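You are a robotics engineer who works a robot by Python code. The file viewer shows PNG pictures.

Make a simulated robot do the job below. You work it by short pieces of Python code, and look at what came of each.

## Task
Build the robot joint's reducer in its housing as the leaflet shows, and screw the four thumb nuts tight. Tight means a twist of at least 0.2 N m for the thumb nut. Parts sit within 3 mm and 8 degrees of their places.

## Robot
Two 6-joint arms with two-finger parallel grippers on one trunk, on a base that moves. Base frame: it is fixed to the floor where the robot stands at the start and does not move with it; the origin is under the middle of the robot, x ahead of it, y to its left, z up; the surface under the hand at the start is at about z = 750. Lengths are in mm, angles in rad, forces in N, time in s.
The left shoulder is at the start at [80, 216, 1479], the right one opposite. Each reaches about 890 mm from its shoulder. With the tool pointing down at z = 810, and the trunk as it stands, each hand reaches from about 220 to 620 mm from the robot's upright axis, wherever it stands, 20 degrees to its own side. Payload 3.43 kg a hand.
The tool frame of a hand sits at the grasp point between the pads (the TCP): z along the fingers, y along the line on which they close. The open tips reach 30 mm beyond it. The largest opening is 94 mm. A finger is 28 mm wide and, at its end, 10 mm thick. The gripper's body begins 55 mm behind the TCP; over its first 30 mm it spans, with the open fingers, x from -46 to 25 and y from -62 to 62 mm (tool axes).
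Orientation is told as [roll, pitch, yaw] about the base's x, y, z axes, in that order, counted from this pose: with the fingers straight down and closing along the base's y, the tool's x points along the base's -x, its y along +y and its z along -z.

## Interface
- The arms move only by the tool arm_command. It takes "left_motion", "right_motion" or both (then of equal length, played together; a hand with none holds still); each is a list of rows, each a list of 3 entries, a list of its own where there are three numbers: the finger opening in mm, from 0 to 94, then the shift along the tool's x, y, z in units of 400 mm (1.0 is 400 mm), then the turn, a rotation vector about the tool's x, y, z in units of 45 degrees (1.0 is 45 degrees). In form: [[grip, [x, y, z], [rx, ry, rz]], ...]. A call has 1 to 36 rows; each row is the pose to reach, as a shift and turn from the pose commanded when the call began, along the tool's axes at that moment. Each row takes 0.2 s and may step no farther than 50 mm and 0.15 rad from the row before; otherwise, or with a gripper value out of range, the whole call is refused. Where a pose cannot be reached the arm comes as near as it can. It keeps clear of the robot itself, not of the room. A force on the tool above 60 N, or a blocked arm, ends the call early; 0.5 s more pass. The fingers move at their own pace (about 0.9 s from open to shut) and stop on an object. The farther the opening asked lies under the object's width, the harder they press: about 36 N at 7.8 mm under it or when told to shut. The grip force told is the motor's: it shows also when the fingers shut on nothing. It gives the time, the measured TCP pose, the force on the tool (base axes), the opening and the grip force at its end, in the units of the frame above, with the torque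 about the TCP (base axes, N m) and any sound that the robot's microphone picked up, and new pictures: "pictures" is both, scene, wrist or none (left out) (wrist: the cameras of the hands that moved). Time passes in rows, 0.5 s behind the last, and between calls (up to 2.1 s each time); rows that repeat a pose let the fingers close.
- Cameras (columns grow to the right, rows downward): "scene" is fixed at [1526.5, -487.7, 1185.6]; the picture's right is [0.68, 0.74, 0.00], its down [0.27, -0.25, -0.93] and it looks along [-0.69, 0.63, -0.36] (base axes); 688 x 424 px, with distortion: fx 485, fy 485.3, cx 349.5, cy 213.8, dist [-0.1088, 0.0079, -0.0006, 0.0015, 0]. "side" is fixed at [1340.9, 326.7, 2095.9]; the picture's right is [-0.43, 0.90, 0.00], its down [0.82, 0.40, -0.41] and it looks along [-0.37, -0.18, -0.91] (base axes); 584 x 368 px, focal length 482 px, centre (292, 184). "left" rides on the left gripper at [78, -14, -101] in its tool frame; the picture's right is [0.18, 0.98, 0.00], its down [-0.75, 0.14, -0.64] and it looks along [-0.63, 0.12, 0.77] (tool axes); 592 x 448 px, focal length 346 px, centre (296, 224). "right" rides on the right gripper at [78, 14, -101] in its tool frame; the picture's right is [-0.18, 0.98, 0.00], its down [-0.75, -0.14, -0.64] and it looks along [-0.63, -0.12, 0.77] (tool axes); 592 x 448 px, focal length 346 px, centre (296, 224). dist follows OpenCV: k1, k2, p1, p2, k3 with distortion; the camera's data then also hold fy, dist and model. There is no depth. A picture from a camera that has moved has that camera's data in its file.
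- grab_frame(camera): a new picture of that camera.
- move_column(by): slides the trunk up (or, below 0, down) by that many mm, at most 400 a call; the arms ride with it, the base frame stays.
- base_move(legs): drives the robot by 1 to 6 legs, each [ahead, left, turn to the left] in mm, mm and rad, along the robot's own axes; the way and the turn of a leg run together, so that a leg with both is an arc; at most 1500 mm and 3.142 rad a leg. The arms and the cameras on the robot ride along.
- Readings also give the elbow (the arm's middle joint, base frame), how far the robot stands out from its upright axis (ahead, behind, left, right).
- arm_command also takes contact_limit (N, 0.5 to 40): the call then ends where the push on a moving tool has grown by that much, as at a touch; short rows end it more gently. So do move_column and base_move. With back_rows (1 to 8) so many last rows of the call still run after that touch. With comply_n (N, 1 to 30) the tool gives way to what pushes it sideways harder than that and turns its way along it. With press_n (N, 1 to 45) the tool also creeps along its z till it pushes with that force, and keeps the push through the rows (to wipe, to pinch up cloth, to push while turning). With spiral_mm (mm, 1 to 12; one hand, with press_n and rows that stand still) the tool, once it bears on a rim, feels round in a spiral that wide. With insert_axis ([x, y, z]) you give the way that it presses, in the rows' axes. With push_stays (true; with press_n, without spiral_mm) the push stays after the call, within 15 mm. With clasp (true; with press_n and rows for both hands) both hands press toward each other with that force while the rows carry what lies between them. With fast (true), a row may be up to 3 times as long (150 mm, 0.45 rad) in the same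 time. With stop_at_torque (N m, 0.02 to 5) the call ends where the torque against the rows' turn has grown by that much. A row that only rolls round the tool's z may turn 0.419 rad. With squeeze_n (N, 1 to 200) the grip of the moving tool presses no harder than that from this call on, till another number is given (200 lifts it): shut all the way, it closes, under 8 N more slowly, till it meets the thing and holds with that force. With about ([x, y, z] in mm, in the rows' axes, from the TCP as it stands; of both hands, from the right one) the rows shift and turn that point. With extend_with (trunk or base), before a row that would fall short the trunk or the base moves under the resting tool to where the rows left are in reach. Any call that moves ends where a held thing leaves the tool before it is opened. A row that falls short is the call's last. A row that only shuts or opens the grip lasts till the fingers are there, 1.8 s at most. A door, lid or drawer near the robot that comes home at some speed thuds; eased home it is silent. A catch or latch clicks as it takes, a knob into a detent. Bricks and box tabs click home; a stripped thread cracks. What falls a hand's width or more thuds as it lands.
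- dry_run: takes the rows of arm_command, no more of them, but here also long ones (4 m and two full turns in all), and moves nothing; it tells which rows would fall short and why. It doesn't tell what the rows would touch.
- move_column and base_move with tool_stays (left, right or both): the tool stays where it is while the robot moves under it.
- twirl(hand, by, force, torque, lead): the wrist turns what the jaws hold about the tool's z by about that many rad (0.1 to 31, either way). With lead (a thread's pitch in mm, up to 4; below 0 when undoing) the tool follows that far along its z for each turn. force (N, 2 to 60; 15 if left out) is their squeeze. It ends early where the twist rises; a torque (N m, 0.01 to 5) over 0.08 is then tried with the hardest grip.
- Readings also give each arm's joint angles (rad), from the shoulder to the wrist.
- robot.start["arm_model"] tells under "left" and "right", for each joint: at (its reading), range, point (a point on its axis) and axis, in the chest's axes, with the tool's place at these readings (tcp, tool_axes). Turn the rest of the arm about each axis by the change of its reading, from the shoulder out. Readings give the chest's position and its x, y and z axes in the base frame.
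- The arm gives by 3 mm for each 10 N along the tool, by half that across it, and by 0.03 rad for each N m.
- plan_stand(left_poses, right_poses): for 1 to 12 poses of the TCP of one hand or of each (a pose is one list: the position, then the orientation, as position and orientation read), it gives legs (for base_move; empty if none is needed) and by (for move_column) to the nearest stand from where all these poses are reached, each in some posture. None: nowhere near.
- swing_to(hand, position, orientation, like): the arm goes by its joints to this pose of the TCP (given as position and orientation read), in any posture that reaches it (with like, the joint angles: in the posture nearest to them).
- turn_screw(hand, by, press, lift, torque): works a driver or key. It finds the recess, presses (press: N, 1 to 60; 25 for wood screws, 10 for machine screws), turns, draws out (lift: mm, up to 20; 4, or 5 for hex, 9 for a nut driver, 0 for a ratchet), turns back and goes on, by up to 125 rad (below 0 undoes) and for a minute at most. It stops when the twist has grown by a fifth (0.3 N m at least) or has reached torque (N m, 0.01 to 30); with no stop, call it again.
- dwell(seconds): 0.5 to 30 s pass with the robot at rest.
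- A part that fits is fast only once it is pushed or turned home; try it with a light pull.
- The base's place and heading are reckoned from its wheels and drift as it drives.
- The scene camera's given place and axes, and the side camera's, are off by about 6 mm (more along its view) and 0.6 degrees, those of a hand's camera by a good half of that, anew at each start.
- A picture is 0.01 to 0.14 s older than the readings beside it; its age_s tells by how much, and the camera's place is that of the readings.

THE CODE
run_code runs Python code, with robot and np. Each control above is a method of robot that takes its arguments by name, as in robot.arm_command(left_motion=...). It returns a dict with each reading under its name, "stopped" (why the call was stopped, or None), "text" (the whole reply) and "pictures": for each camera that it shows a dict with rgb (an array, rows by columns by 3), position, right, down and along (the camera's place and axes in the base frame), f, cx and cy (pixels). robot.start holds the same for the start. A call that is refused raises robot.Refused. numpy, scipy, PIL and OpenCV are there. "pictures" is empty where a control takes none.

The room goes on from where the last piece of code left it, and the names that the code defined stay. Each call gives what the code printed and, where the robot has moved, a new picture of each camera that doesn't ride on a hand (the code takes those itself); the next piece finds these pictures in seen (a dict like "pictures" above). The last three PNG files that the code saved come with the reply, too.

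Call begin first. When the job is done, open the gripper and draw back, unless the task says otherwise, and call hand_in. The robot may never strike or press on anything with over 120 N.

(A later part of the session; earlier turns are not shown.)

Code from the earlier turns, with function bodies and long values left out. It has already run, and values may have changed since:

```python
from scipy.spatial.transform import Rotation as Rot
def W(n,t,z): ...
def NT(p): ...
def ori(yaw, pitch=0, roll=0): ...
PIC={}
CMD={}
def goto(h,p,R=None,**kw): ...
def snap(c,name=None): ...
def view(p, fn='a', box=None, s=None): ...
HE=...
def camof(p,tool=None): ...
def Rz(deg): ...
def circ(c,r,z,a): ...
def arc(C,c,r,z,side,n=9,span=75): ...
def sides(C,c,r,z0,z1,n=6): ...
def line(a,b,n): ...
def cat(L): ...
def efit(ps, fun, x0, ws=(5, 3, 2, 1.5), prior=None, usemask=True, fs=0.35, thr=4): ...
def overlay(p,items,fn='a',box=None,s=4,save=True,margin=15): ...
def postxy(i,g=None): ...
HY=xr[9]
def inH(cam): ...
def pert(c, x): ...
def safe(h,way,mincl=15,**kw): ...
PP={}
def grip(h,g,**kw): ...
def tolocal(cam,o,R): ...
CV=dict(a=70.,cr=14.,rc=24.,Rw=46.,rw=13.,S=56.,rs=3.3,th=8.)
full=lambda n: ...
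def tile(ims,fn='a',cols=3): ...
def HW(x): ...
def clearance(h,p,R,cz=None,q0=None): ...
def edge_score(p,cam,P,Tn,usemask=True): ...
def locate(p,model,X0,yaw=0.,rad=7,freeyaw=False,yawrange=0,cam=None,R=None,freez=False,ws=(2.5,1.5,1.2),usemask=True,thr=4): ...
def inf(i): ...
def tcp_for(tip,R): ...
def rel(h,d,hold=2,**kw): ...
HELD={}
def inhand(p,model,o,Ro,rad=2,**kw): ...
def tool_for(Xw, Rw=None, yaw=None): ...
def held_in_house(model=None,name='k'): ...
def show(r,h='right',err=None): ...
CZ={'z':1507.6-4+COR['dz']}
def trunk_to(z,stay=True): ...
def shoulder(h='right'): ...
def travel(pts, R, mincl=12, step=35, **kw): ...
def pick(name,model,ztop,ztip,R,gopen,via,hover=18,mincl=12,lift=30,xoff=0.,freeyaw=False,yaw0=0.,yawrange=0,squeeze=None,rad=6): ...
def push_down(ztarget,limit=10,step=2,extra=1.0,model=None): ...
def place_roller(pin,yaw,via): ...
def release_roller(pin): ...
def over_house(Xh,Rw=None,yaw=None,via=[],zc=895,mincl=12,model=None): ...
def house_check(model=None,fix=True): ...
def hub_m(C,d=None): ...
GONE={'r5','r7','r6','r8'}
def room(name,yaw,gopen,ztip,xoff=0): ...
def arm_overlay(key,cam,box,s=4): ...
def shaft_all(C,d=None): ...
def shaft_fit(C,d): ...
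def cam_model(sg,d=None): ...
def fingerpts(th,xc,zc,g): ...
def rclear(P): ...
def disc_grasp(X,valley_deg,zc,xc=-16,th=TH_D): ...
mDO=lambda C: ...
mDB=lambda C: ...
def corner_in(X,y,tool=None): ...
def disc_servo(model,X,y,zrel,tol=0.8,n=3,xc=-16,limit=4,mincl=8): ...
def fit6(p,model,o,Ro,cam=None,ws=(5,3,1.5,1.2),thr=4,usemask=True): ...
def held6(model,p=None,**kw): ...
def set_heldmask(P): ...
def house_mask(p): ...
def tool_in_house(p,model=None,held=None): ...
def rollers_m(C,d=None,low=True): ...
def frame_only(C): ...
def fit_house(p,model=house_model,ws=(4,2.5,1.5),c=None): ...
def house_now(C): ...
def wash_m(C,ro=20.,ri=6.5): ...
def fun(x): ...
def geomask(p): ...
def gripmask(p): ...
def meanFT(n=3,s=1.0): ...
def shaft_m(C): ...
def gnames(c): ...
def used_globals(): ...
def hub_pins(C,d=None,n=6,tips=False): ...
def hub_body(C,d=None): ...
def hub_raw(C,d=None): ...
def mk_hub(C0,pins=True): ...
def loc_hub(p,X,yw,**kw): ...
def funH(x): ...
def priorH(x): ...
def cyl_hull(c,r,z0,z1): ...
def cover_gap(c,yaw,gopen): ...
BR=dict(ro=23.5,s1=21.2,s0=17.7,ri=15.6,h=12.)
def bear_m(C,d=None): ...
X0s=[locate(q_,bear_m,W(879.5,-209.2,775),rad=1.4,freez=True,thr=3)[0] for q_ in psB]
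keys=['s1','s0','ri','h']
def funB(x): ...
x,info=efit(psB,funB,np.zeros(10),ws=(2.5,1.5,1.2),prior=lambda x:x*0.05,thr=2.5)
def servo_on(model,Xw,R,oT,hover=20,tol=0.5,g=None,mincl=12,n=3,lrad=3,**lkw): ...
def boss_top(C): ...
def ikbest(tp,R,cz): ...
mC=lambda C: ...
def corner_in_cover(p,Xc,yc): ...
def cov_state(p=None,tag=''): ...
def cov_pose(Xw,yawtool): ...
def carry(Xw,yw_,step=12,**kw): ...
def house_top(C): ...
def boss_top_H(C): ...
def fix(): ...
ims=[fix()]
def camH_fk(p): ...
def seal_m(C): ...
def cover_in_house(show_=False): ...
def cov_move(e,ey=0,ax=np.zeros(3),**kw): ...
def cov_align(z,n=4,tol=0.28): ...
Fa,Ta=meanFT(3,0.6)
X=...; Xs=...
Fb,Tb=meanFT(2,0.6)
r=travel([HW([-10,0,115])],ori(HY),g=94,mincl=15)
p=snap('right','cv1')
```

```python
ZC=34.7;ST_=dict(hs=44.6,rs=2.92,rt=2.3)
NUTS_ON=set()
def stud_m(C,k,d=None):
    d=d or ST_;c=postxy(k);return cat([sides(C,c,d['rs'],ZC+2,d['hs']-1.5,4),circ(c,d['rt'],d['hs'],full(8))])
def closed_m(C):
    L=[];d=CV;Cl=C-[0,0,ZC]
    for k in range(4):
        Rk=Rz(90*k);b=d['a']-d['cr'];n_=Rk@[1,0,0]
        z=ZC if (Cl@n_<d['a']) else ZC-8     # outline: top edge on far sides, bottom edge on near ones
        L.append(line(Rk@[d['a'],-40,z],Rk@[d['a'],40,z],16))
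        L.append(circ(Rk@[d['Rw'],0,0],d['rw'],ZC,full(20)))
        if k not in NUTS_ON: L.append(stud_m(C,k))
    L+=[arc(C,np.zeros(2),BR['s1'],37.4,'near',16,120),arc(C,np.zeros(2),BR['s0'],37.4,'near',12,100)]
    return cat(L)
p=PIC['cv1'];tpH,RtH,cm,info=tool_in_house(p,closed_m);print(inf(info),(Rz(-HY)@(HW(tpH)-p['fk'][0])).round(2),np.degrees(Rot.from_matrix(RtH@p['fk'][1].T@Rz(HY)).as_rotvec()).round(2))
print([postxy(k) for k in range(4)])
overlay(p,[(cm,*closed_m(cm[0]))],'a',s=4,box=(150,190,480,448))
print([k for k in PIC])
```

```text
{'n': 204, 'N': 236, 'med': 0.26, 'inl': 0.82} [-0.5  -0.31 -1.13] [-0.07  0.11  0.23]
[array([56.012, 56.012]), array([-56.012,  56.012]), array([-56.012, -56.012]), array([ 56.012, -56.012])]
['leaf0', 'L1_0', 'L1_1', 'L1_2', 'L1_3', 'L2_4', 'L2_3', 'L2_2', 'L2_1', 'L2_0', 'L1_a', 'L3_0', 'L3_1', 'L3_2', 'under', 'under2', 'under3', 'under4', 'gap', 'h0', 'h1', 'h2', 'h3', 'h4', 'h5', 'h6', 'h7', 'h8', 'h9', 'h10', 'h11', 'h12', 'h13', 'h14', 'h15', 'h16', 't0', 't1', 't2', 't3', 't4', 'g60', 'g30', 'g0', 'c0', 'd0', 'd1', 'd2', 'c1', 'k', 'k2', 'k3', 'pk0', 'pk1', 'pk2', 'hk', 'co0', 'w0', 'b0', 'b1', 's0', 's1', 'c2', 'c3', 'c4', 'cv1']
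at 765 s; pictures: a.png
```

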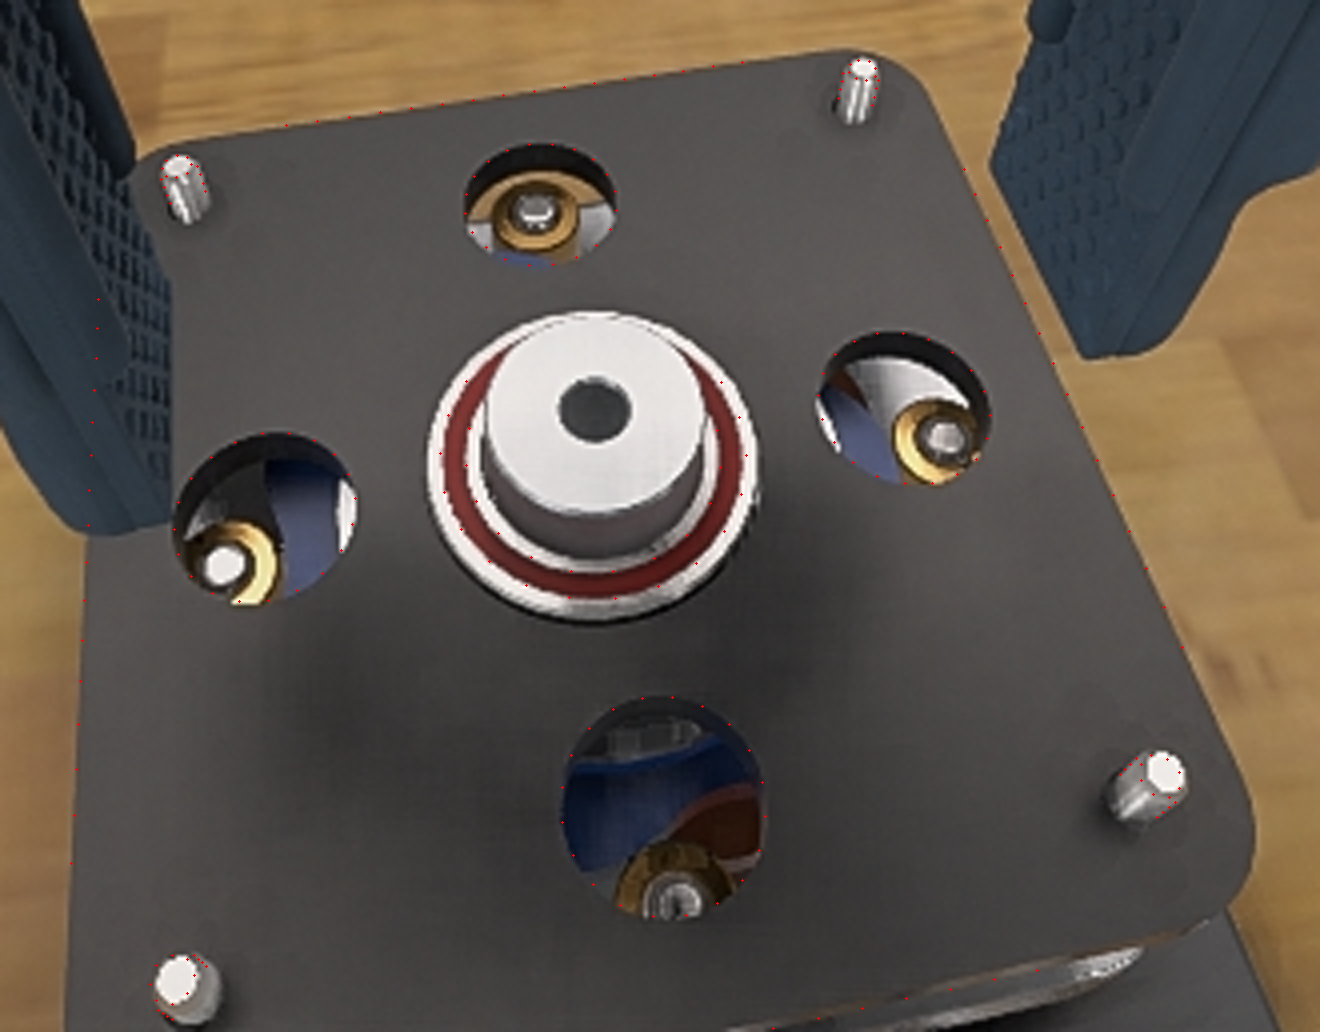

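```python
tile([PIC[k]['rgb'][::-1,::-1].copy() for k in ['L2_4','L2_3','L2_2','L3_0','L3_1','L3_2']],'a',3)
```

```text
at 765 s; pictures: a.png
```

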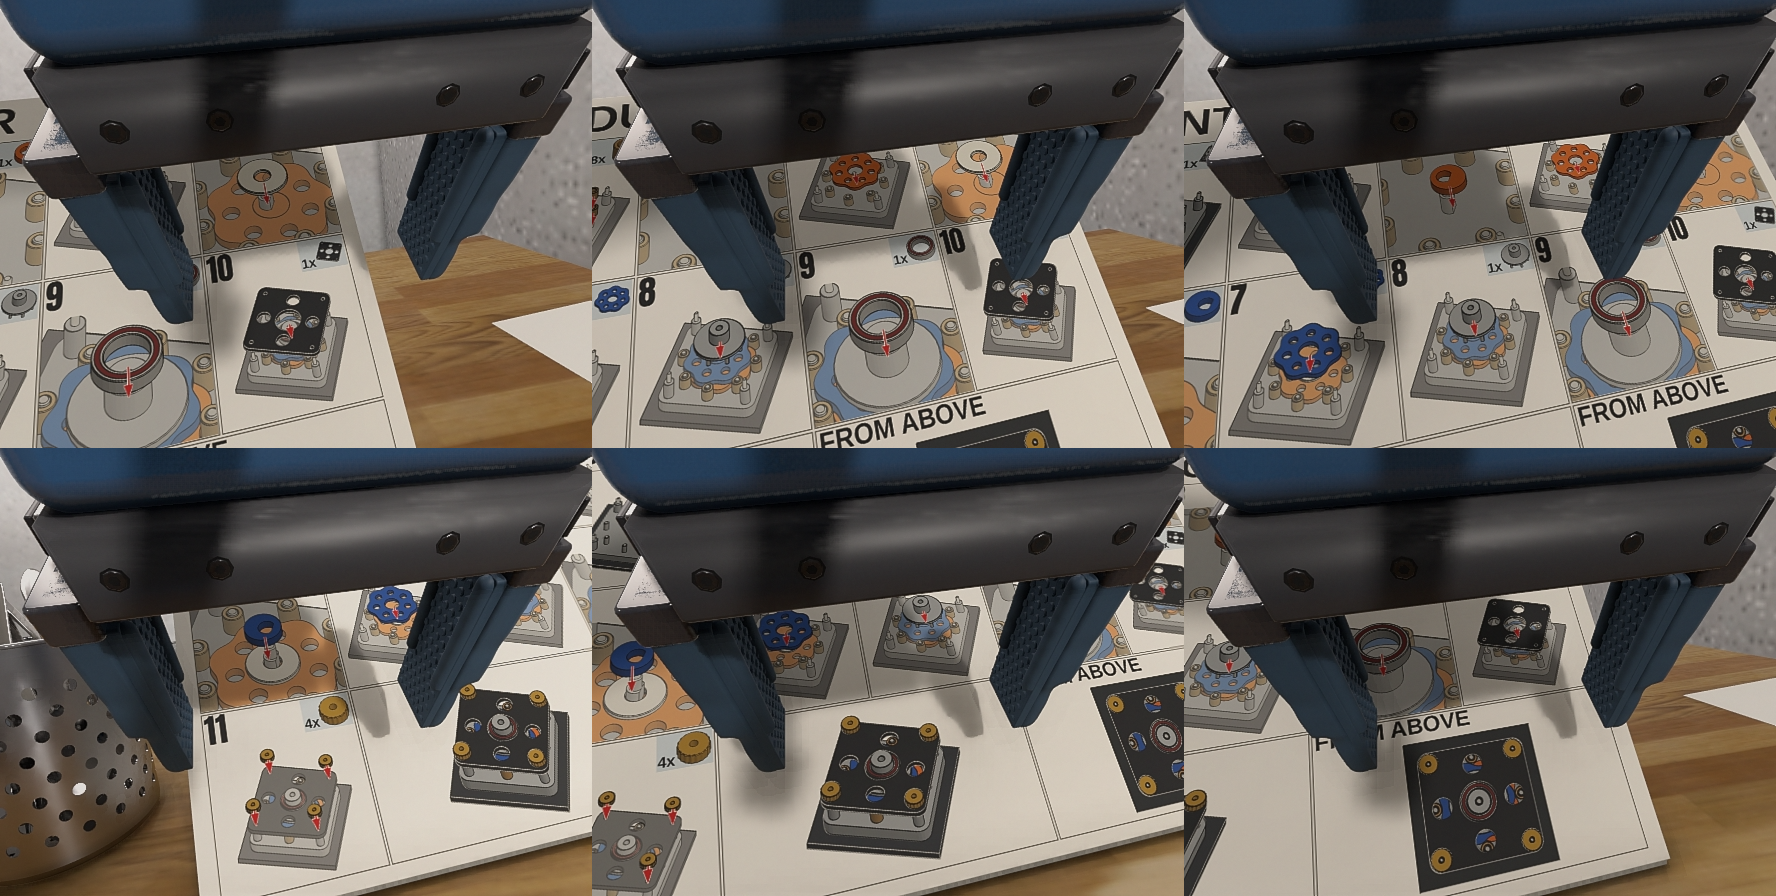

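```python
for k in('n2','n3','n4','n1'):
    R_=ori(18);tp=tcp_for([*PP[k][:2],767],R_)
    print(k,[(cz,float(b[0]),min(b[1].values())) for cz in (1505,1480,1450,1430,1410,1390,1370,1350) for b in [clearance('right',tp,R_,cz,np.array([1,0.6,0,0.9,0,-1.4,0]))]])
trunk_to(1415)
Rl=ori(-72,35);Xn=PP['n4']
tp=Xn+Rz(-72)@[-30,0,0]+[0,0,28]-Rl@[14,0,30]
print(clearance('right',tp,Rl))
r=travel([W(880,20,905),W(940,-150,880),tp],Rl,g=50,mincl=12);show(r)
p=snap('right','n0');view(p,'a')
```

```text
n2 [(1505, 82.7, 94), (1480, 67.8, 90), (1450, 50.9, 83), (1430, 40.1, 78), (1410, 29.8, 73), (1390, 19.9, 68), (1370, 10.4, 64), (1350, 1.4, 61)]
n3 [(1505, 49.6, 95), (1480, 34.2, 90), (1450, 16.6, 84), (1430, 5.4, 79), (1410, 0.0, 45), (1390, 0.0, 20), (1370, 0.0, -1), (1350, 0.0, -20)]
n4 [(1505, 46.9, 104), (1480, 31.4, 99), (1450, 13.8, 92), (1430, 2.5, 88), (1410, 0.0, 47), (1390, 0.0, 22), (1370, 0.0, 1), (1350, 0.0, -18)]
n1 [(1505, 0.0, 4), (1480, 0.0, -12), (1450, 0.0, -29), (1430, 0.0, -39), (1410, 0.0, -41), (1390, 0.0, -43), (1370, 0.0, -42), (1350, 0.0, -42)]
trunk 1416.1 1417.2 None [751.7 115.2 895.4]
(np.float64(0.0), {'upper': 70, 'fore': 46, 'wrist': 216, 'hand': 182, 'cam': 234}, array([ 0.82 ,  0.562,  0.   ,  0.728, -0.627, -1.358,  1.758]))
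right NT [ 937.8 -259.7  836.2] rpy [  0.2 -35.1 -72.2] F(H) [-0.1 -0.5 -0.4] Tq [0.01, 0.02, 0.01] w 49.8 g 0.1 {}
at 770 s; pictures: scene, side, a.png
```

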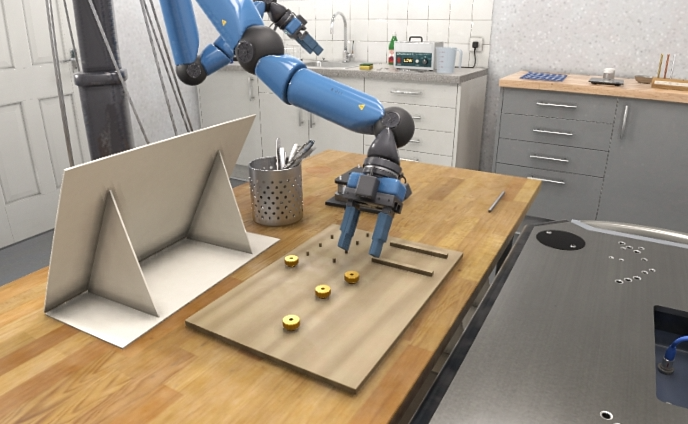

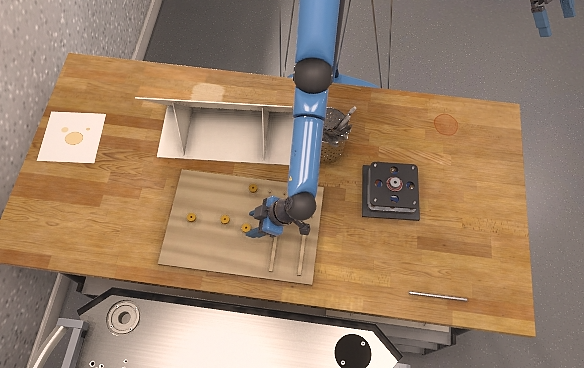

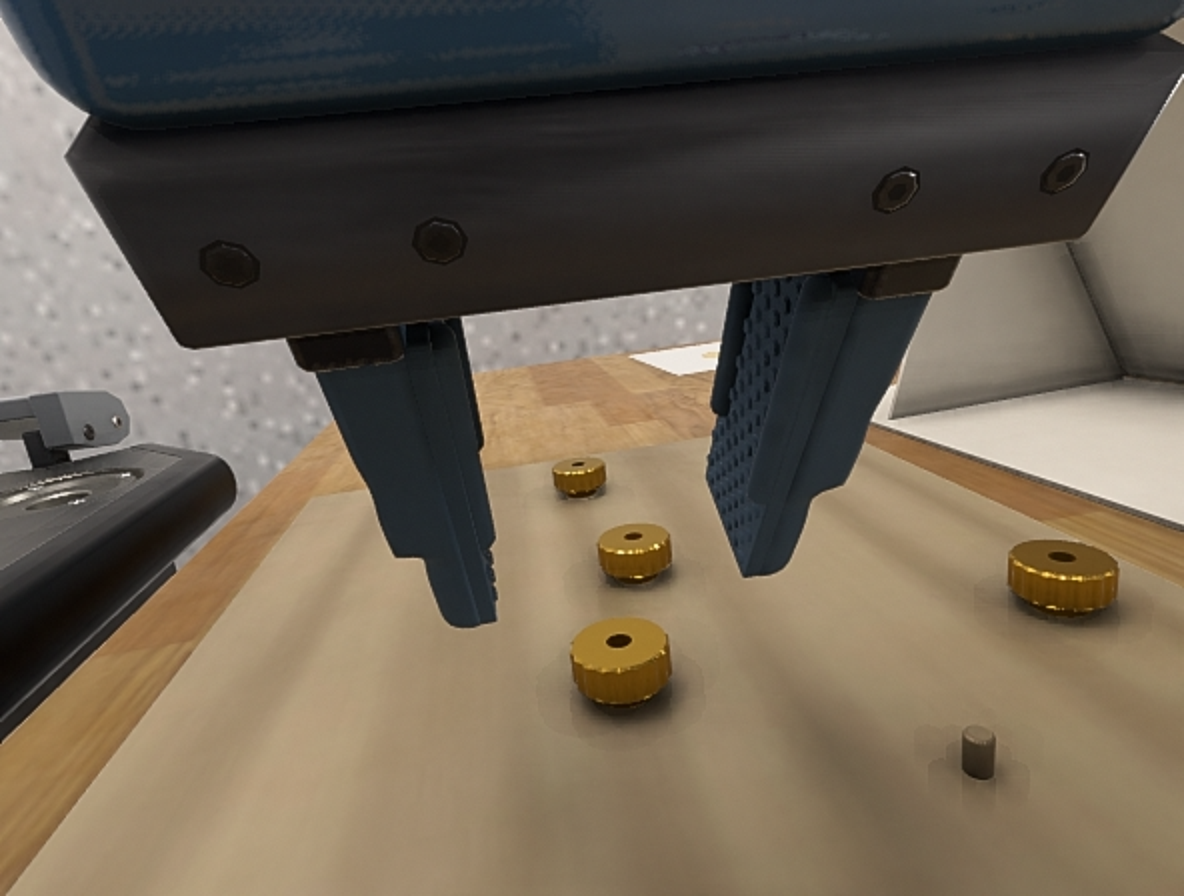

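```python
Rl2=ori(-72,25);tp=Xn+[0,0,12]-Rl2@[14,0,30]+Rz(-72)@[-12,0,0]
r=safe('right',[(tp,Rl2)],step=10,hold=2,quiet=True);snap('right','n1')
Rn=ori(0)
r=travel([tcp_for([*Xn[:2],815],ori(-40)),tcp_for([*Xn[:2],800],Rn)],Rn,step=15,mincl=12)
trunk_to(1408)
r=safe('right',[(tcp_for([*Xn[:2],785],Rn),Rn)],step=10,hold=2,quiet=True);snap('right','n2')
ND=dict(ro=12.8,ri=3.2,h=10.,rt=12.0,ch=0.6)
def nut_m(C,d=None):
    d=d or ND;c=np.zeros(2)
    return cat([circ(c,d['ri'],0.,full(14)),arc(C,c,d['rt'],0.,'far',17,70),sides(C,c,d['ro'],-d['h']*.85,-d['h']*.2,5),arc(C,c,d['ro']-.2,-d['h'],'near',15,65)])
ims=[]
for k in('n0','n1','n2'):
    X,y,i=locate(PIC[k],nut_m,Xn,rad=3,freez=False,thr=3);print(NT(X).round(2),inf(i));ims.append(overlay(PIC[k],i['items'],s=8,margin=12,save=False))
tile(ims,'a',3)
```

```text
ikerr 0 worst {'upper': 53, 'fore': 10, 'wrist': 196, 'hand': 185, 'cam': 190} q [ 1.11  0.6   0.    0.77 -0.   -1.36  0.05]
Traceback (most recent call last):
  File "code159", line 4, in <module>
    r=travel([tcp_for([*Xn[:2],815],ori(-40)),tcp_for([*Xn[:2],800],Rn)],Rn,step=15,mincl=12)
  File "code56", line 19, in travel
    if me>1 or cl<mincl: check('right',way);raise RuntimeError('unsafe')
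                                            ^^^^^^^^^^^^^^^^^^^^^^^^^^^^
RuntimeError: unsafe
at 771 s; pictures: scene, side
```

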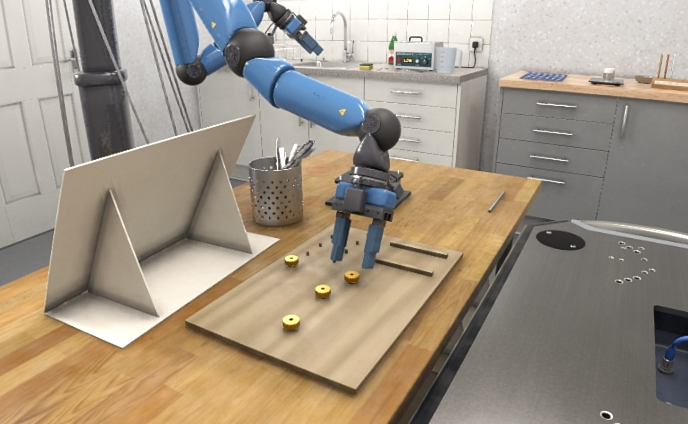

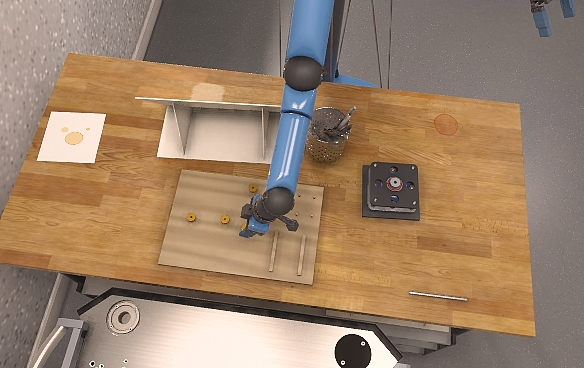

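```python
Rn=ori(0)
r=travel([tcp_for([*Xn[:2],797],ori(-60,10)),tcp_for([*Xn[:2],793],Rn)],Rn,step=15,mincl=12)
r=safe('right',[(tcp_for([*Xn[:2],785],Rn),Rn)],step=10,hold=2,quiet=True);snap('right','n2')
ND=dict(ro=12.8,ri=3.2,h=10.,rt=12.0,ch=0.6)
def nut_m(C,d=None):
    d=d or ND;c=np.zeros(2)
    return cat([circ(c,d['ri'],0.,full(14)),arc(C,c,d['rt'],0.,'far',17,70),sides(C,c,d['ro'],-d['h']*.85,-d['h']*.2,5),arc(C,c,d['ro']-.2,-d['h'],'near',15,65)])
ims=[]
for k in('n0','n1','n2'):
    X,y,i=locate(PIC[k],nut_m,Xn,rad=3,freez=False,thr=3);print(NT(X).round(2),inf(i));ims.append(overlay(PIC[k],i['items'],s=7,margin=10,save=False))
tile(ims,'a',3)
```

```text
ikerr 0 worst {'upper': 54, 'fore': 6, 'wrist': 191, 'hand': 184, 'cam': 181} q [ 1.11  0.61  0.    0.72 -0.   -1.33  0.05]
Traceback (most recent call last):
  File "code160", line 2, in <module>
    r=travel([tcp_for([*Xn[:2],797],ori(-60,10)),tcp_for([*Xn[:2],793],Rn)],Rn,step=15,mincl=12)
  File "code56", line 19, in travel
    if me>1 or cl<mincl: check('right',way);raise RuntimeError('unsafe')
                                            ^^^^^^^^^^^^^^^^^^^^^^^^^^^^
RuntimeError: unsafe
at 771 s; pictures: none, as the robot has not moved
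```

```python
print([(cz,clearance('right',*CMD['right'],cz=cz)[:2]) for cz in (1430,1440)])
print([(cz,clearance('right',tcp_for([*Xn[:2],793],Rn),Rn,cz=cz)[:2]) for cz in (1430,1440)])
trunk_to(1433)
r=travel([tcp_for([*Xn[:2],797],ori(-60,10)),tcp_for([*Xn[:2],793],Rn)],Rn,step=15,mincl=12)
trunk_to(CZ['z']-10,stay=False);snap('right','n2')
ND=dict(ro=12.8,ri=3.2,h=10.,rt=12.0,ch=0.6)
def nut_m(C,d=None):
    d=d or ND;c=np.zeros(2)
    return cat([circ(c,d['ri'],0.,full(14)),arc(C,c,d['rt'],0.,'far',17,70),sides(C,c,d['ro'],-d['h']*.85,-d['h']*.2,5),arc(C,c,d['ro']-.2,-d['h'],'near',15,65)])
ims=[]
for k in('n0','n1','n2'):
    X,y,i=locate(PIC[k],nut_m,Xn,rad=3,freez=False,thr=3);print(NT(X).round(2),inf(i));ims.append(overlay(PIC[k],i['items'],s=7,margin=10,save=False))
tile(ims,'a',3)
```

```text
[(1430, (np.float64(0.0), {'upper': 83, 'fore': 50, 'wrist': 221, 'hand': 177, 'cam': 239})), (1440, (np.float64(0.0), {'upper': 101, 'fore': 64, 'wrist': 221, 'hand': 177, 'cam': 239}))]
[(1430, (np.float64(0.0), {'upper': 91, 'fore': 59, 'wrist': 215, 'hand': 208, 'cam': 172})), (1440, (np.float64(0.0), {'upper': 110, 'fore': 73, 'wrist': 215, 'hand': 208, 'cam': 172}))]
trunk 1432.2 1431.3 None [ 934.5 -282.9  822.9]
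trunk 1423.1 1424.1 None [ 934.8 -294.7  814.4]
[ 935.49 -295.62  777.31] {'n': 56, 'N': 56, 'med': 0.19, 'inl': 0.95}
[ 935.19 -295.57  777.31] {'n': 55, 'N': 56, 'med': 0.22, 'inl': 0.93}
[ 935.35 -296.09  777.31] {'n': 50, 'N': 56, 'med': 0.27, 'inl': 0.8}
at 776 s; pictures: scene, side, a.png
```

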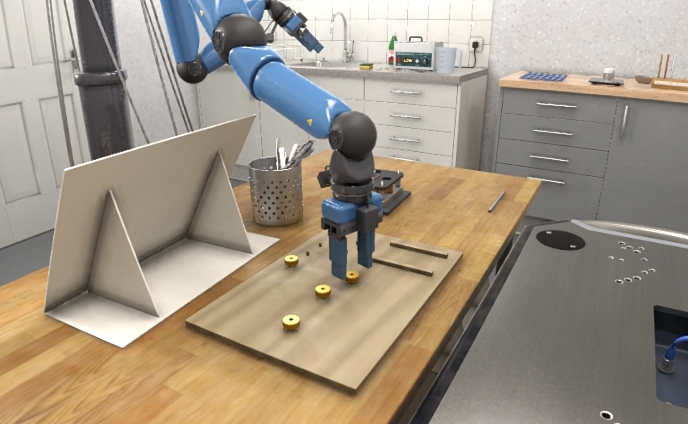

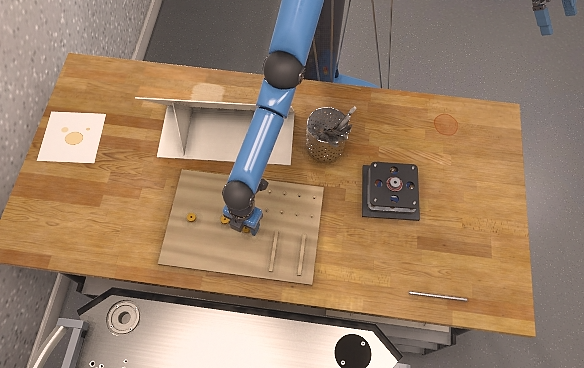

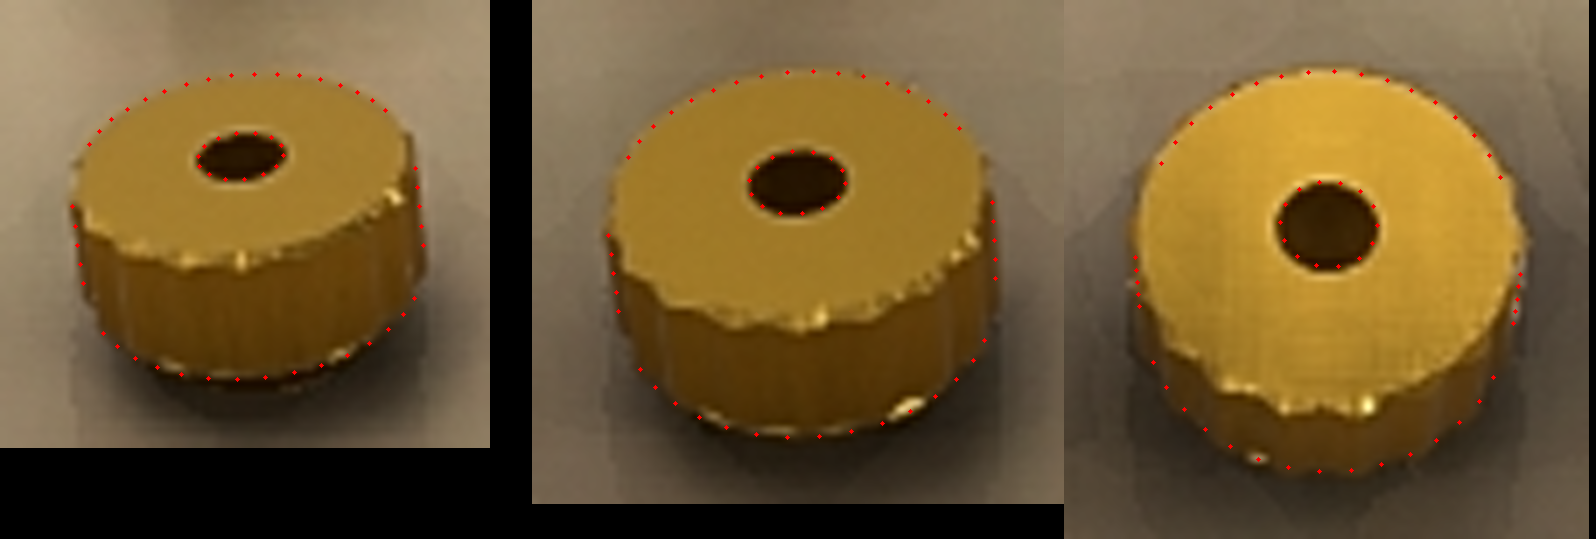

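```python
r=safe('right',[(CMD['right'][0]+Rn@[25,0,0],Rn)],step=12,hold=2,quiet=True,mincl=10);snap('right','n3')
r=safe('right',[(CMD['right'][0]+Rn@[-50,0,0]+[0,0,2],Rn)],step=12,hold=2,quiet=True,mincl=10);snap('right','n4')
psN=[PIC[k] for k in('n0','n1','n2','n3','n4')];X0s=[locate(q_,nut_m,Xn,rad=2,thr=3)[0] for q_ in psN]
keys=['ro','ri','h','rt']
def funN(x):
    d=dict(ND);d.update({k:ND[k]+v for k,v in zip(keys,x[:4])});out=[]
    for j,q_ in enumerate(psN):
        cm=tolocal(camof(q_),X0s[j]+x[4+3*j:7+3*j],np.eye(3));out.append((cm,*nut_m(cm[0],d)))
    return out
def priorN(x):
    Xs=np.array(X0s)+x[4:].reshape(-1,3);D_=Xs-Xs.mean(0);D_[2:,2]=Xs[2:,2]-Xs[2:,2].mean();D_[:2,2]*=0.25
    return np.r_[(D_/0.3*0.4).ravel(),x[:4]*0.1]
x,info=efit(psN,funN,np.zeros(19),ws=(2,1.5,1.2),prior=priorN,thr=3);print({k:round(ND[k]+v,2) for k,v in zip(keys,x)},inf(info),info['sd'][:4].round(2))
Xs=np.array(X0s)+x[4:].reshape(-1,3);print([NT(a).round(2) for a in Xs]);ND.update({k:ND[k]+v for k,v in zip(keys,x)})
print([NT(locate(q_,nut_m,a,rad=0,freez=True,thr=3)[0]).round(2) for q_,a in zip(psN,Xs)])
Xn=Xs[2:].mean(0)
```

```text
ikerr 5.6 worst {'upper': 70, 'fore': 35, 'wrist': 203, 'hand': 193, 'cam': 160} q [ 1.11  0.85  0.    0.22 -0.   -1.05  0.05]
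Traceback (most recent call last):
  File "code162", line 2, in <module>
    r=safe('right',[(CMD['right'][0]+Rn@[-50,0,0]+[0,0,2],Rn)],step=12,hold=2,quiet=True,mincl=10);snap('right','n4')
  File "code29", line 39, in safe
    check(h,way);raise RuntimeError('unsafe')
                 ^^^^^^^^^^^^^^^^^^^^^^^^^^^^
RuntimeError: unsafe
at 777 s; pictures: scene, side
```

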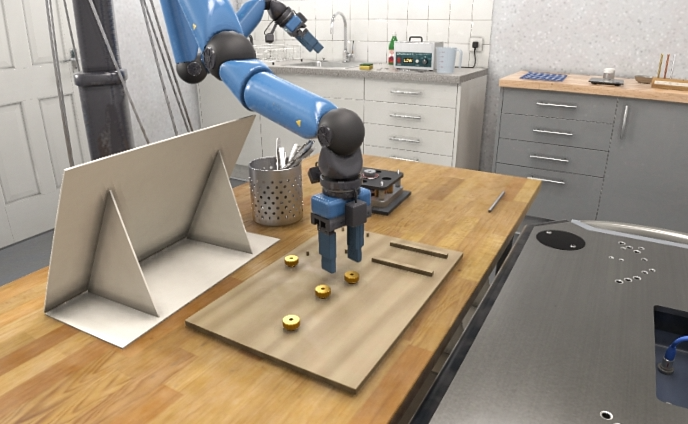

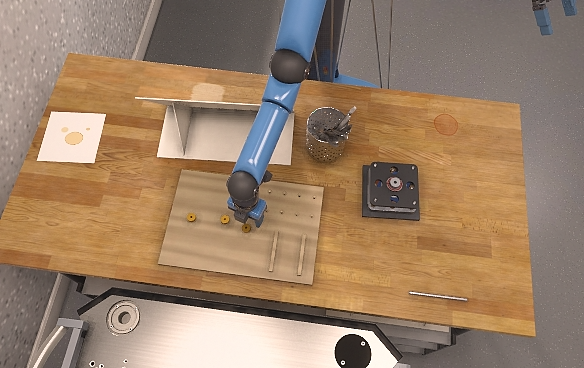

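```python
r=safe('right',[(tcp_for([*Xn[:2],786],Rn)+Rn@[0,22,0],Rn)],step=12,hold=2,quiet=True,mincl=10,g=90);snap('right','n4')
psN=[PIC[k] for k in('n0','n1','n2','n3','n4')];X0s=[locate(q_,nut_m,Xn,rad=2,thr=3)[0] for q_ in psN]
keys=['ro','ri','h','rt']
def funN(x):
    d=dict(ND);d.update({k:ND[k]+v for k,v in zip(keys,x[:4])});out=[]
    for j,q_ in enumerate(psN):
        cm=tolocal(camof(q_),X0s[j]+x[4+3*j:7+3*j],np.eye(3));out.append((cm,*nut_m(cm[0],d)))
    return out
def priorN(x):
    Xs=np.array(X0s)+x[4:].reshape(-1,3);D_=Xs-Xs.mean(0);D_[2:,2]=Xs[2:,2]-Xs[2:,2].mean();D_[:2,2]*=0.25
    return np.r_[(D_/0.3*0.4).ravel(),x[:4]*0.1]
x,info=efit(psN,funN,np.zeros(19),ws=(2,1.5,1.2),prior=priorN,thr=3);print({k:round(ND[k]+v,2) for k,v in zip(keys,x)},inf(info),info['sd'][:4].round(2))
Xs=np.array(X0s)+x[4:].reshape(-1,3);print([NT(a).round(2) for a in Xs]);ND.update({k:ND[k]+v for k,v in zip(keys,x)})
print([NT(locate(q_,nut_m,a,rad=0,freez=True,thr=3)[0]).round(2) for q_,a in zip(psN,Xs)])
Xn=Xs[2:].mean(0)
```

```text
{'ro': np.float64(13.03), 'ri': np.float64(3.3), 'h': np.float64(9.54), 'rt': np.float64(12.29)} {'n': 270, 'N': 280, 'med': 0.16, 'inl': 0.97} [0.07 0.04 0.11 0.08]
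[array([ 935.45, -295.85,  777.01]), array([ 935.18, -295.74,  777.04]), array([ 934.96, -295.72,  777.78]), array([ 937.05, -295.98,  778.01]), array([ 935.19, -296.7 ,  777.85])]
[array([ 935.47, -295.79,  777.05]), array([ 935.21, -295.52,  777.22]), array([ 935.08, -295.8 ,  777.54]), array([ 936.9 , -295.91,  778.24]), array([ 935.27, -296.77,  777.69])]
at 778 s; pictures: scene, side
```

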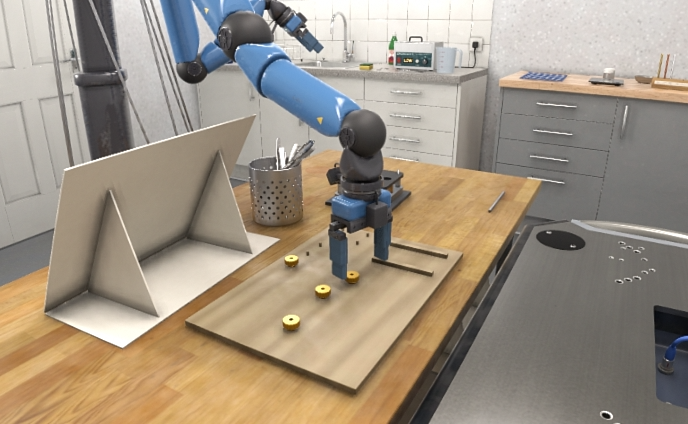

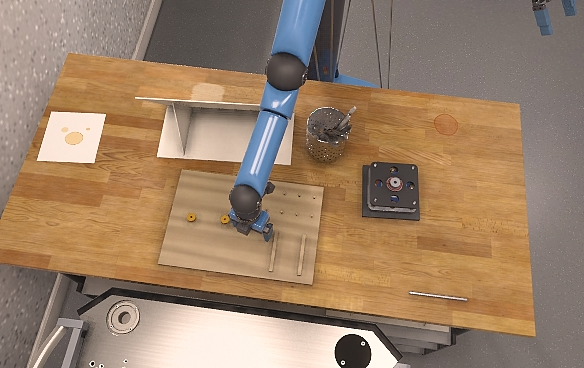

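```python
ON=np.array([0,-0.2,20.])
trunk_to(1413)
o,Ro,i,p=servo_on(nut_m,Xn,Rn,ON,hover=14,tol=0.3,g=40,n=4)
HELD.update(o=o,R=Ro);im0=overlay(p,i['items'],s=5,margin=25,save=False)
r=grip('right',0);show(r)
r=rel('right',[0,0,12],step=3,contact_limit=8,quiet=True);print(r['stopped']);GONE.add('n4')
trunk_to(CZ['z']+45,stay=False)
p=snap('right','k');o2,Ro2,i=inhand(p,nut_m,o,Ro,rad=1.4,freez=True,thr=3);print(o2.round(2),inf(i),p['r']['right_width'])
tile([im0,overlay(p,i['items'],s=5,margin=25,save=False)],'a',2)
```

```text
trunk 1413.0 1413.0 None [ 942.3 -275.4  813.9]
 hover [ 935.7 -295.9  775.9] {'n': 53, 'N': 56, 'med': 0.15, 'inl': 1.0}
 o [-0.65 -0.89 21.29] {'n': 53, 'N': 56, 'med': 0.17, 'inl': 0.98}
 o [-0.59 -0.78 19.97] {'n': 53, 'N': 56, 'med': 0.18, 'inl': 0.98}
 o [ 0.34 -0.18 19.96] {'n': 54, 'N': 56, 'med': 0.19, 'inl': 0.96}
right NT [ 936.5 -296.   799.1] rpy [-0.1 -0.   0. ] F(H) [ 0.2 -0.2  0.3] Tq [0.01, 0.0, 0.03] w 24.5 g 36.6 {}
None
trunk 1456.7 1455.4 None [ 936.2 -297.1  856.7]
[-0.27 -0.58 20.44] {'n': 37, 'N': 56, 'med': 0.2, 'inl': 0.92} 24.5
at 786 s; pictures: scene, side, a.png
```

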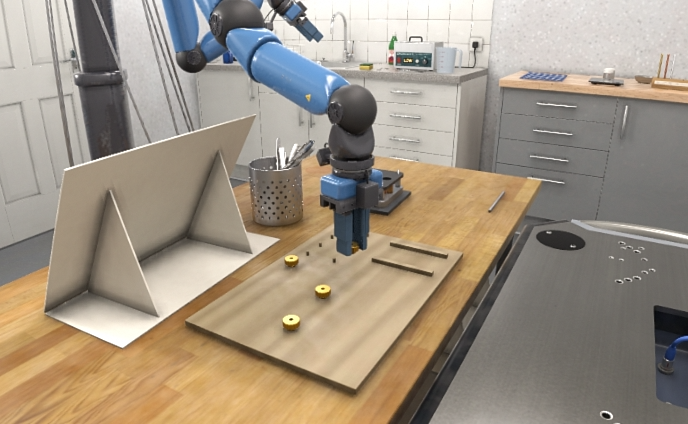

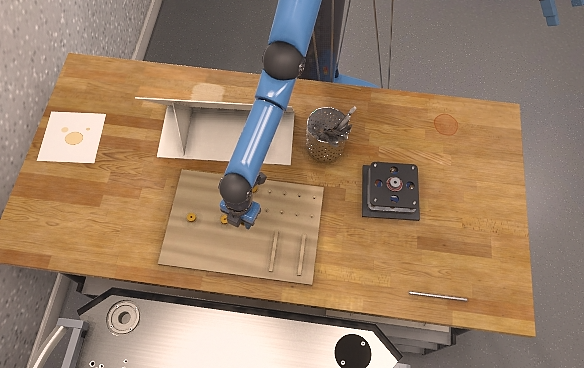

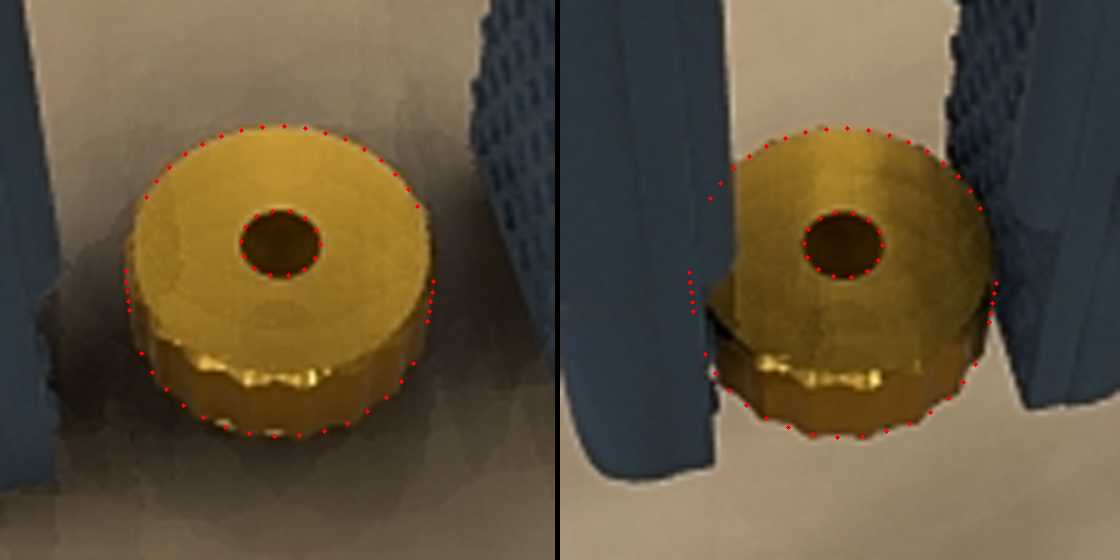

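```python
o2,Ro2,i=inhand(PIC['k'],nut_m,np.array([0,-0.4,20.2]),Ro,rad=0,freez=False,thr=3);print(o2.round(2));HELD.update(o=o2,R=Ro)
set_heldmask([cyl_hull([0,0],13.2,0,-10.5)])
NH=14.0
def stud_meas(k,p):
    cm=p['cmH'];p['mask']=p['maskH']
    try: Xs,y,i=locate(p,lambda C:stud_m(C,k),[0,0,0],rad=0,cam=cm,thr=4,ws=(2,1.5,1.2))
    finally: p['mask']=p['mask0']
    return Xs,i
k=0;S0=postxy(k)
tp,R=tool_for(HW([*S0,44.6+NH+35]),None,yaw=66)
r=travel([W(930,-200,870),W(900,-20,890),tp+[0,0,5]],R,mincl=12)
r=goto('right',tp,R,hold=2,quiet=True);house_check(closed_m)
X,Ro,info,p=held_in_house(closed_m);Xs,i=stud_meas(k,p);print(X.round(2),inf(info),'stud',Xs.round(2),inf(i))
overlay(p,[(p['cmH'],*closed_m(p['cmH'][0]))],'a',s=2,box=(0,0,592,448))
```

```text
[-0.11 -0.54 20.2 ]
 house check [-3.6  5.5 -1.5] {'n': 52, 'N': 236, 'med': 0.28, 'inl': 0.79}
Traceback (most recent call last):
  File "code165", line 12, in <module>
    r=goto('right',tp,R,hold=2,quiet=True);house_check(closed_m)
                                           ~~~~~~~~~~~^^^^^^^^^^
  File "code64", line 9, in house_check
    overlay(p,[(cm,*(model or house_now)(cm[0]))],'c',s=2,box=(0,0,592,448));raise RuntimeError('housing not where expected')
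                                                                             ^^^^^^^^^^^^^^^^^^^^^^^^^^^^^^^^^^^^^^^^^^^^^^^^
RuntimeError: housing not where expected
at 791 s; pictures: scene, side, c.png
```

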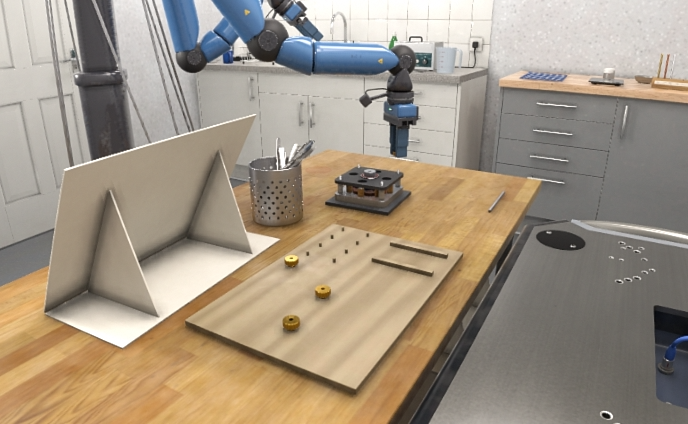

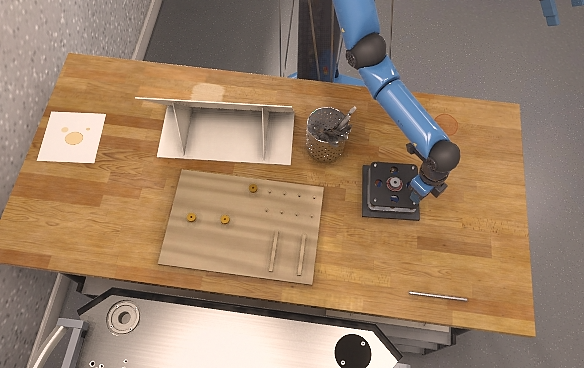

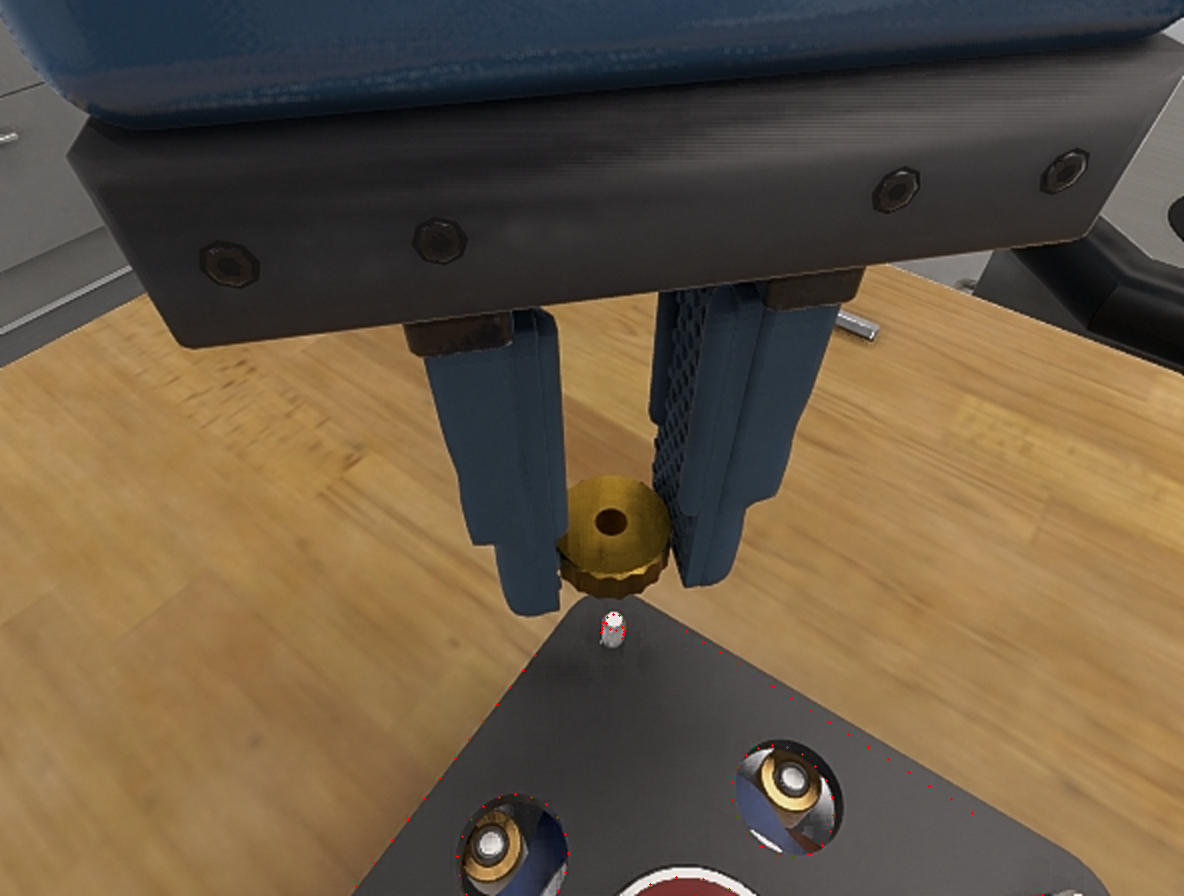

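```python
def fit_closed(p,search=False,model=None):
    model=model or closed_m;house_mask(p)
    if 'maskH' in p: p['mask']=p['maskH']
    try:
        c=inH(camof(p));c=(c[0]+DH,c[1])
        best=(-1,)
        rngs=(np.arange(-3,3.1,.75),np.arange(-3,3.1,.75),np.arange(-7,7.1,1)) if search else (np.arange(-1,1.1,.5),)*2+(np.arange(-1,1.1,1),)
        P,Tn=model(c[0])
        for dx in rngs[0]:
            for dy in rngs[1]:
                for dz in rngs[2]:
                    s=edge_score(p,(c[0]+[dx,dy,dz],c[1]),P,Tn,True)
                    if s>best[0]: best=(s,np.array([dx,dy,dz]))
        c1=(c[0]+best[1],c[1])
        def fun(x):
            cm=pert(c1,x);return [(cm,*model(cm[0]))]
        x,info=efit([p],fun,np.zeros(6),ws=(2,1.5,1.2),prior=lambda x:np.r_[x[:3]*.2,x[3:]*2.5],thr=3)
        cm=pert(c1,x)
    finally:
        if 'mask0' in p: p['mask']=p['mask0']
    Rt=cm[1]@HE['right'][1].T;tp=cm[0]-Rt@HE['right'][0];p['cmH']=cm
    info['d']=cm[0]-inH(camof(p))[0];info['a']=np.degrees(Rot.from_matrix(Rt@p['fk'][1].T@Rz(HY)).as_rotvec())
    return tp,Rt,cm,info
DH=np.zeros(3)
p=PIC['hk'];tpH,RtH,cm,info=fit_closed(p,True);print(inf(info),info['d'].round(2),info['a'].round(2),(Rz(-HY)@(HW(tpH)-p['fk'][0])).round(2),info['sd'].round(2))
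overlay(p,[(cm,*closed_m(cm[0]))],'a',s=3,box=(150,230,560,448))
```

```text
{'n': 74, 'N': 236, 'med': 0.15, 'inl': 0.91} [-1.27  0.05 -3.41] [-0.01 -0.02  0.26] [-1.44  0.34 -3.4 ] [0.11 0.08 0.22 0.16 0.17 0.14]
at 791 s; pictures: a.png
```

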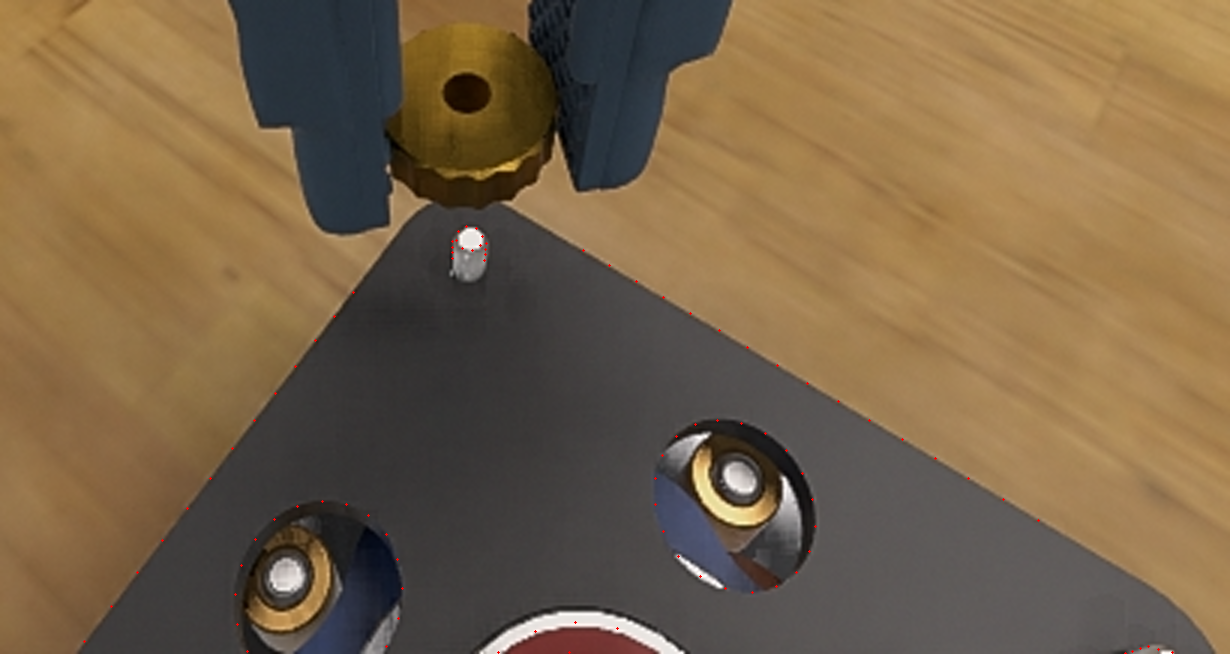

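```python
def fixz(dz):
    CZ['z']+=dz
    for h in CMD: CMD[h]=(CMD[h][0]+[0,0,dz],CMD[h][1])
fixz(-3.3)
def closed_m(C):
    L=[];d=CV;Cl=C-[0,0,ZC];b=d['a']-d['cr']
    for k in range(4):
        Rk=Rz(90*k);n_=Rk@[1,0,0]
        z=ZC if (Cl@n_<d['a']) else ZC-8
        L.append(line(Rk@[d['a'],-54,z],Rk@[d['a'],54,z],28))
        L.append(circ(Rk@[d['Rw'],0,0],d['rw'],ZC,full(24)))
    L+=[arc(C,np.zeros(2),BR['s1'],37.4,'near',16,120),arc(C,np.zeros(2),BR['s0'],37.4,'near',12,100)]
    return cat(L)
def mk_closed(C0):
    # fixed choice of edges; leaves out what nuts and the boss hide
    P,Tn=closed_m(C0);ok=np.ones(len(P),bool)
    for c,r_,z1 in [(postxy(k),14.5,ZC+NH) for k in NUTS_ON]+[(np.zeros(2),16,49.6)]:
        for z in np.linspace(ZC+3,z1,6):
            s=(z-P[:,2])/(C0[2]-P[:,2]);Q=P+(C0-P)*s[:,None];ok&=np.hypot(*(Q[:,:2]-c).T)>r_
    P,Tn=P[ok],Tn[ok];return lambda C:(P,Tn)
def nut_in_house(search=False,name='k'):
    global DH
    p=snap('right',name);m=mk_closed(inH(camof(p))[0]);tpH,RtH,cm,info=fit_closed(p,search,m);p['m']=m
    if info['inl']>0.7 and info['n']>45: DH=info['d'].copy()
    return tpH+RtH@HELD['o'],RtH@HELD['R'],info,p
def stud_meas(k,p):
    cm=p['cmH'];p['mask']=p.get('maskH',p['mask'])
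    try: Xs,y,i=locate(p,lambda C:stud_m(C,k),[0,0,0],rad=0,cam=cm,thr=4,ws=(2,1.5,1.2))
    finally: p['mask']=p.get('mask0',p['mask'])
    return Xs,i
DH=np.array([-1.2,0,0]);ims=[]
for yw_ in (66,110,156,21,66):
    tp,R=tool_for(HW([*S0,44.6+NH+32]),None,yaw=yw_)
    r=travel([tp],R,mincl=12)
    X,Ro,info,p=nut_in_house(True);Xs,i=stud_meas(0,p);print(yw_,X.round(2),inf(info),info['d'].round(1),info['a'].round(2),'stud',Xs.round(2),inf(i))
    ims.append(overlay(p,i['items'],s=8,box=(286,285,326,335),save=False))
tile(ims,'a',5)
```

```text
66 [54.77 56.57 90.74] {'n': 89, 'N': 236, 'med': 0.1, 'inl': 0.94} [-0.8  0.2 -0.1] [0.02 0.01 0.11] stud [ 0.17 -0.35 -0.  ] {'n': 15, 'N': 16, 'med': 0.18, 'inl': 0.93}
110 [53.47 55.66 91.06] {'n': 85, 'N': 236, 'med': 0.14, 'inl': 0.92} [-0.8 -0.2  0.5] [-0.01  0.04  0.  ] stud [ 0.08 -0.33 -0.  ] {'n': 15, 'N': 16, 'med': 0.24, 'inl': 0.8}
156 [54.75 55.81 90.93] {'n': 147, 'N': 236, 'med': 0.15, 'inl': 0.96} [-0.5  0.1  0.1] [0.   0.06 0.2 ] stud [-0.15 -0.18  0.  ] {'n': 15, 'N': 16, 'med': 0.37, 'inl': 0.73}
21 [54.92 56.5  91.29] {'n': 123, 'N': 236, 'med': 0.18, 'inl': 0.94} [0.4 1.1 1.2] [0.02 0.02 0.08] stud [ 0.17 -0.23 -0.  ] {'n': 15, 'N': 16, 'med': 0.15, 'inl': 0.93}
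66 [53.67 56.68 91.29] {'n': 88, 'N': 236, 'med': 0.12, 'inl': 0.94} [-0.6  0.5  0.3] [-0.01 -0.01  0.09] stud [ 0.15 -0.47 -0.  ] {'n': 15, 'N': 16, 'med': 0.14, 'inl': 0.93}
at 802 s; pictures: scene, side, a.png
```

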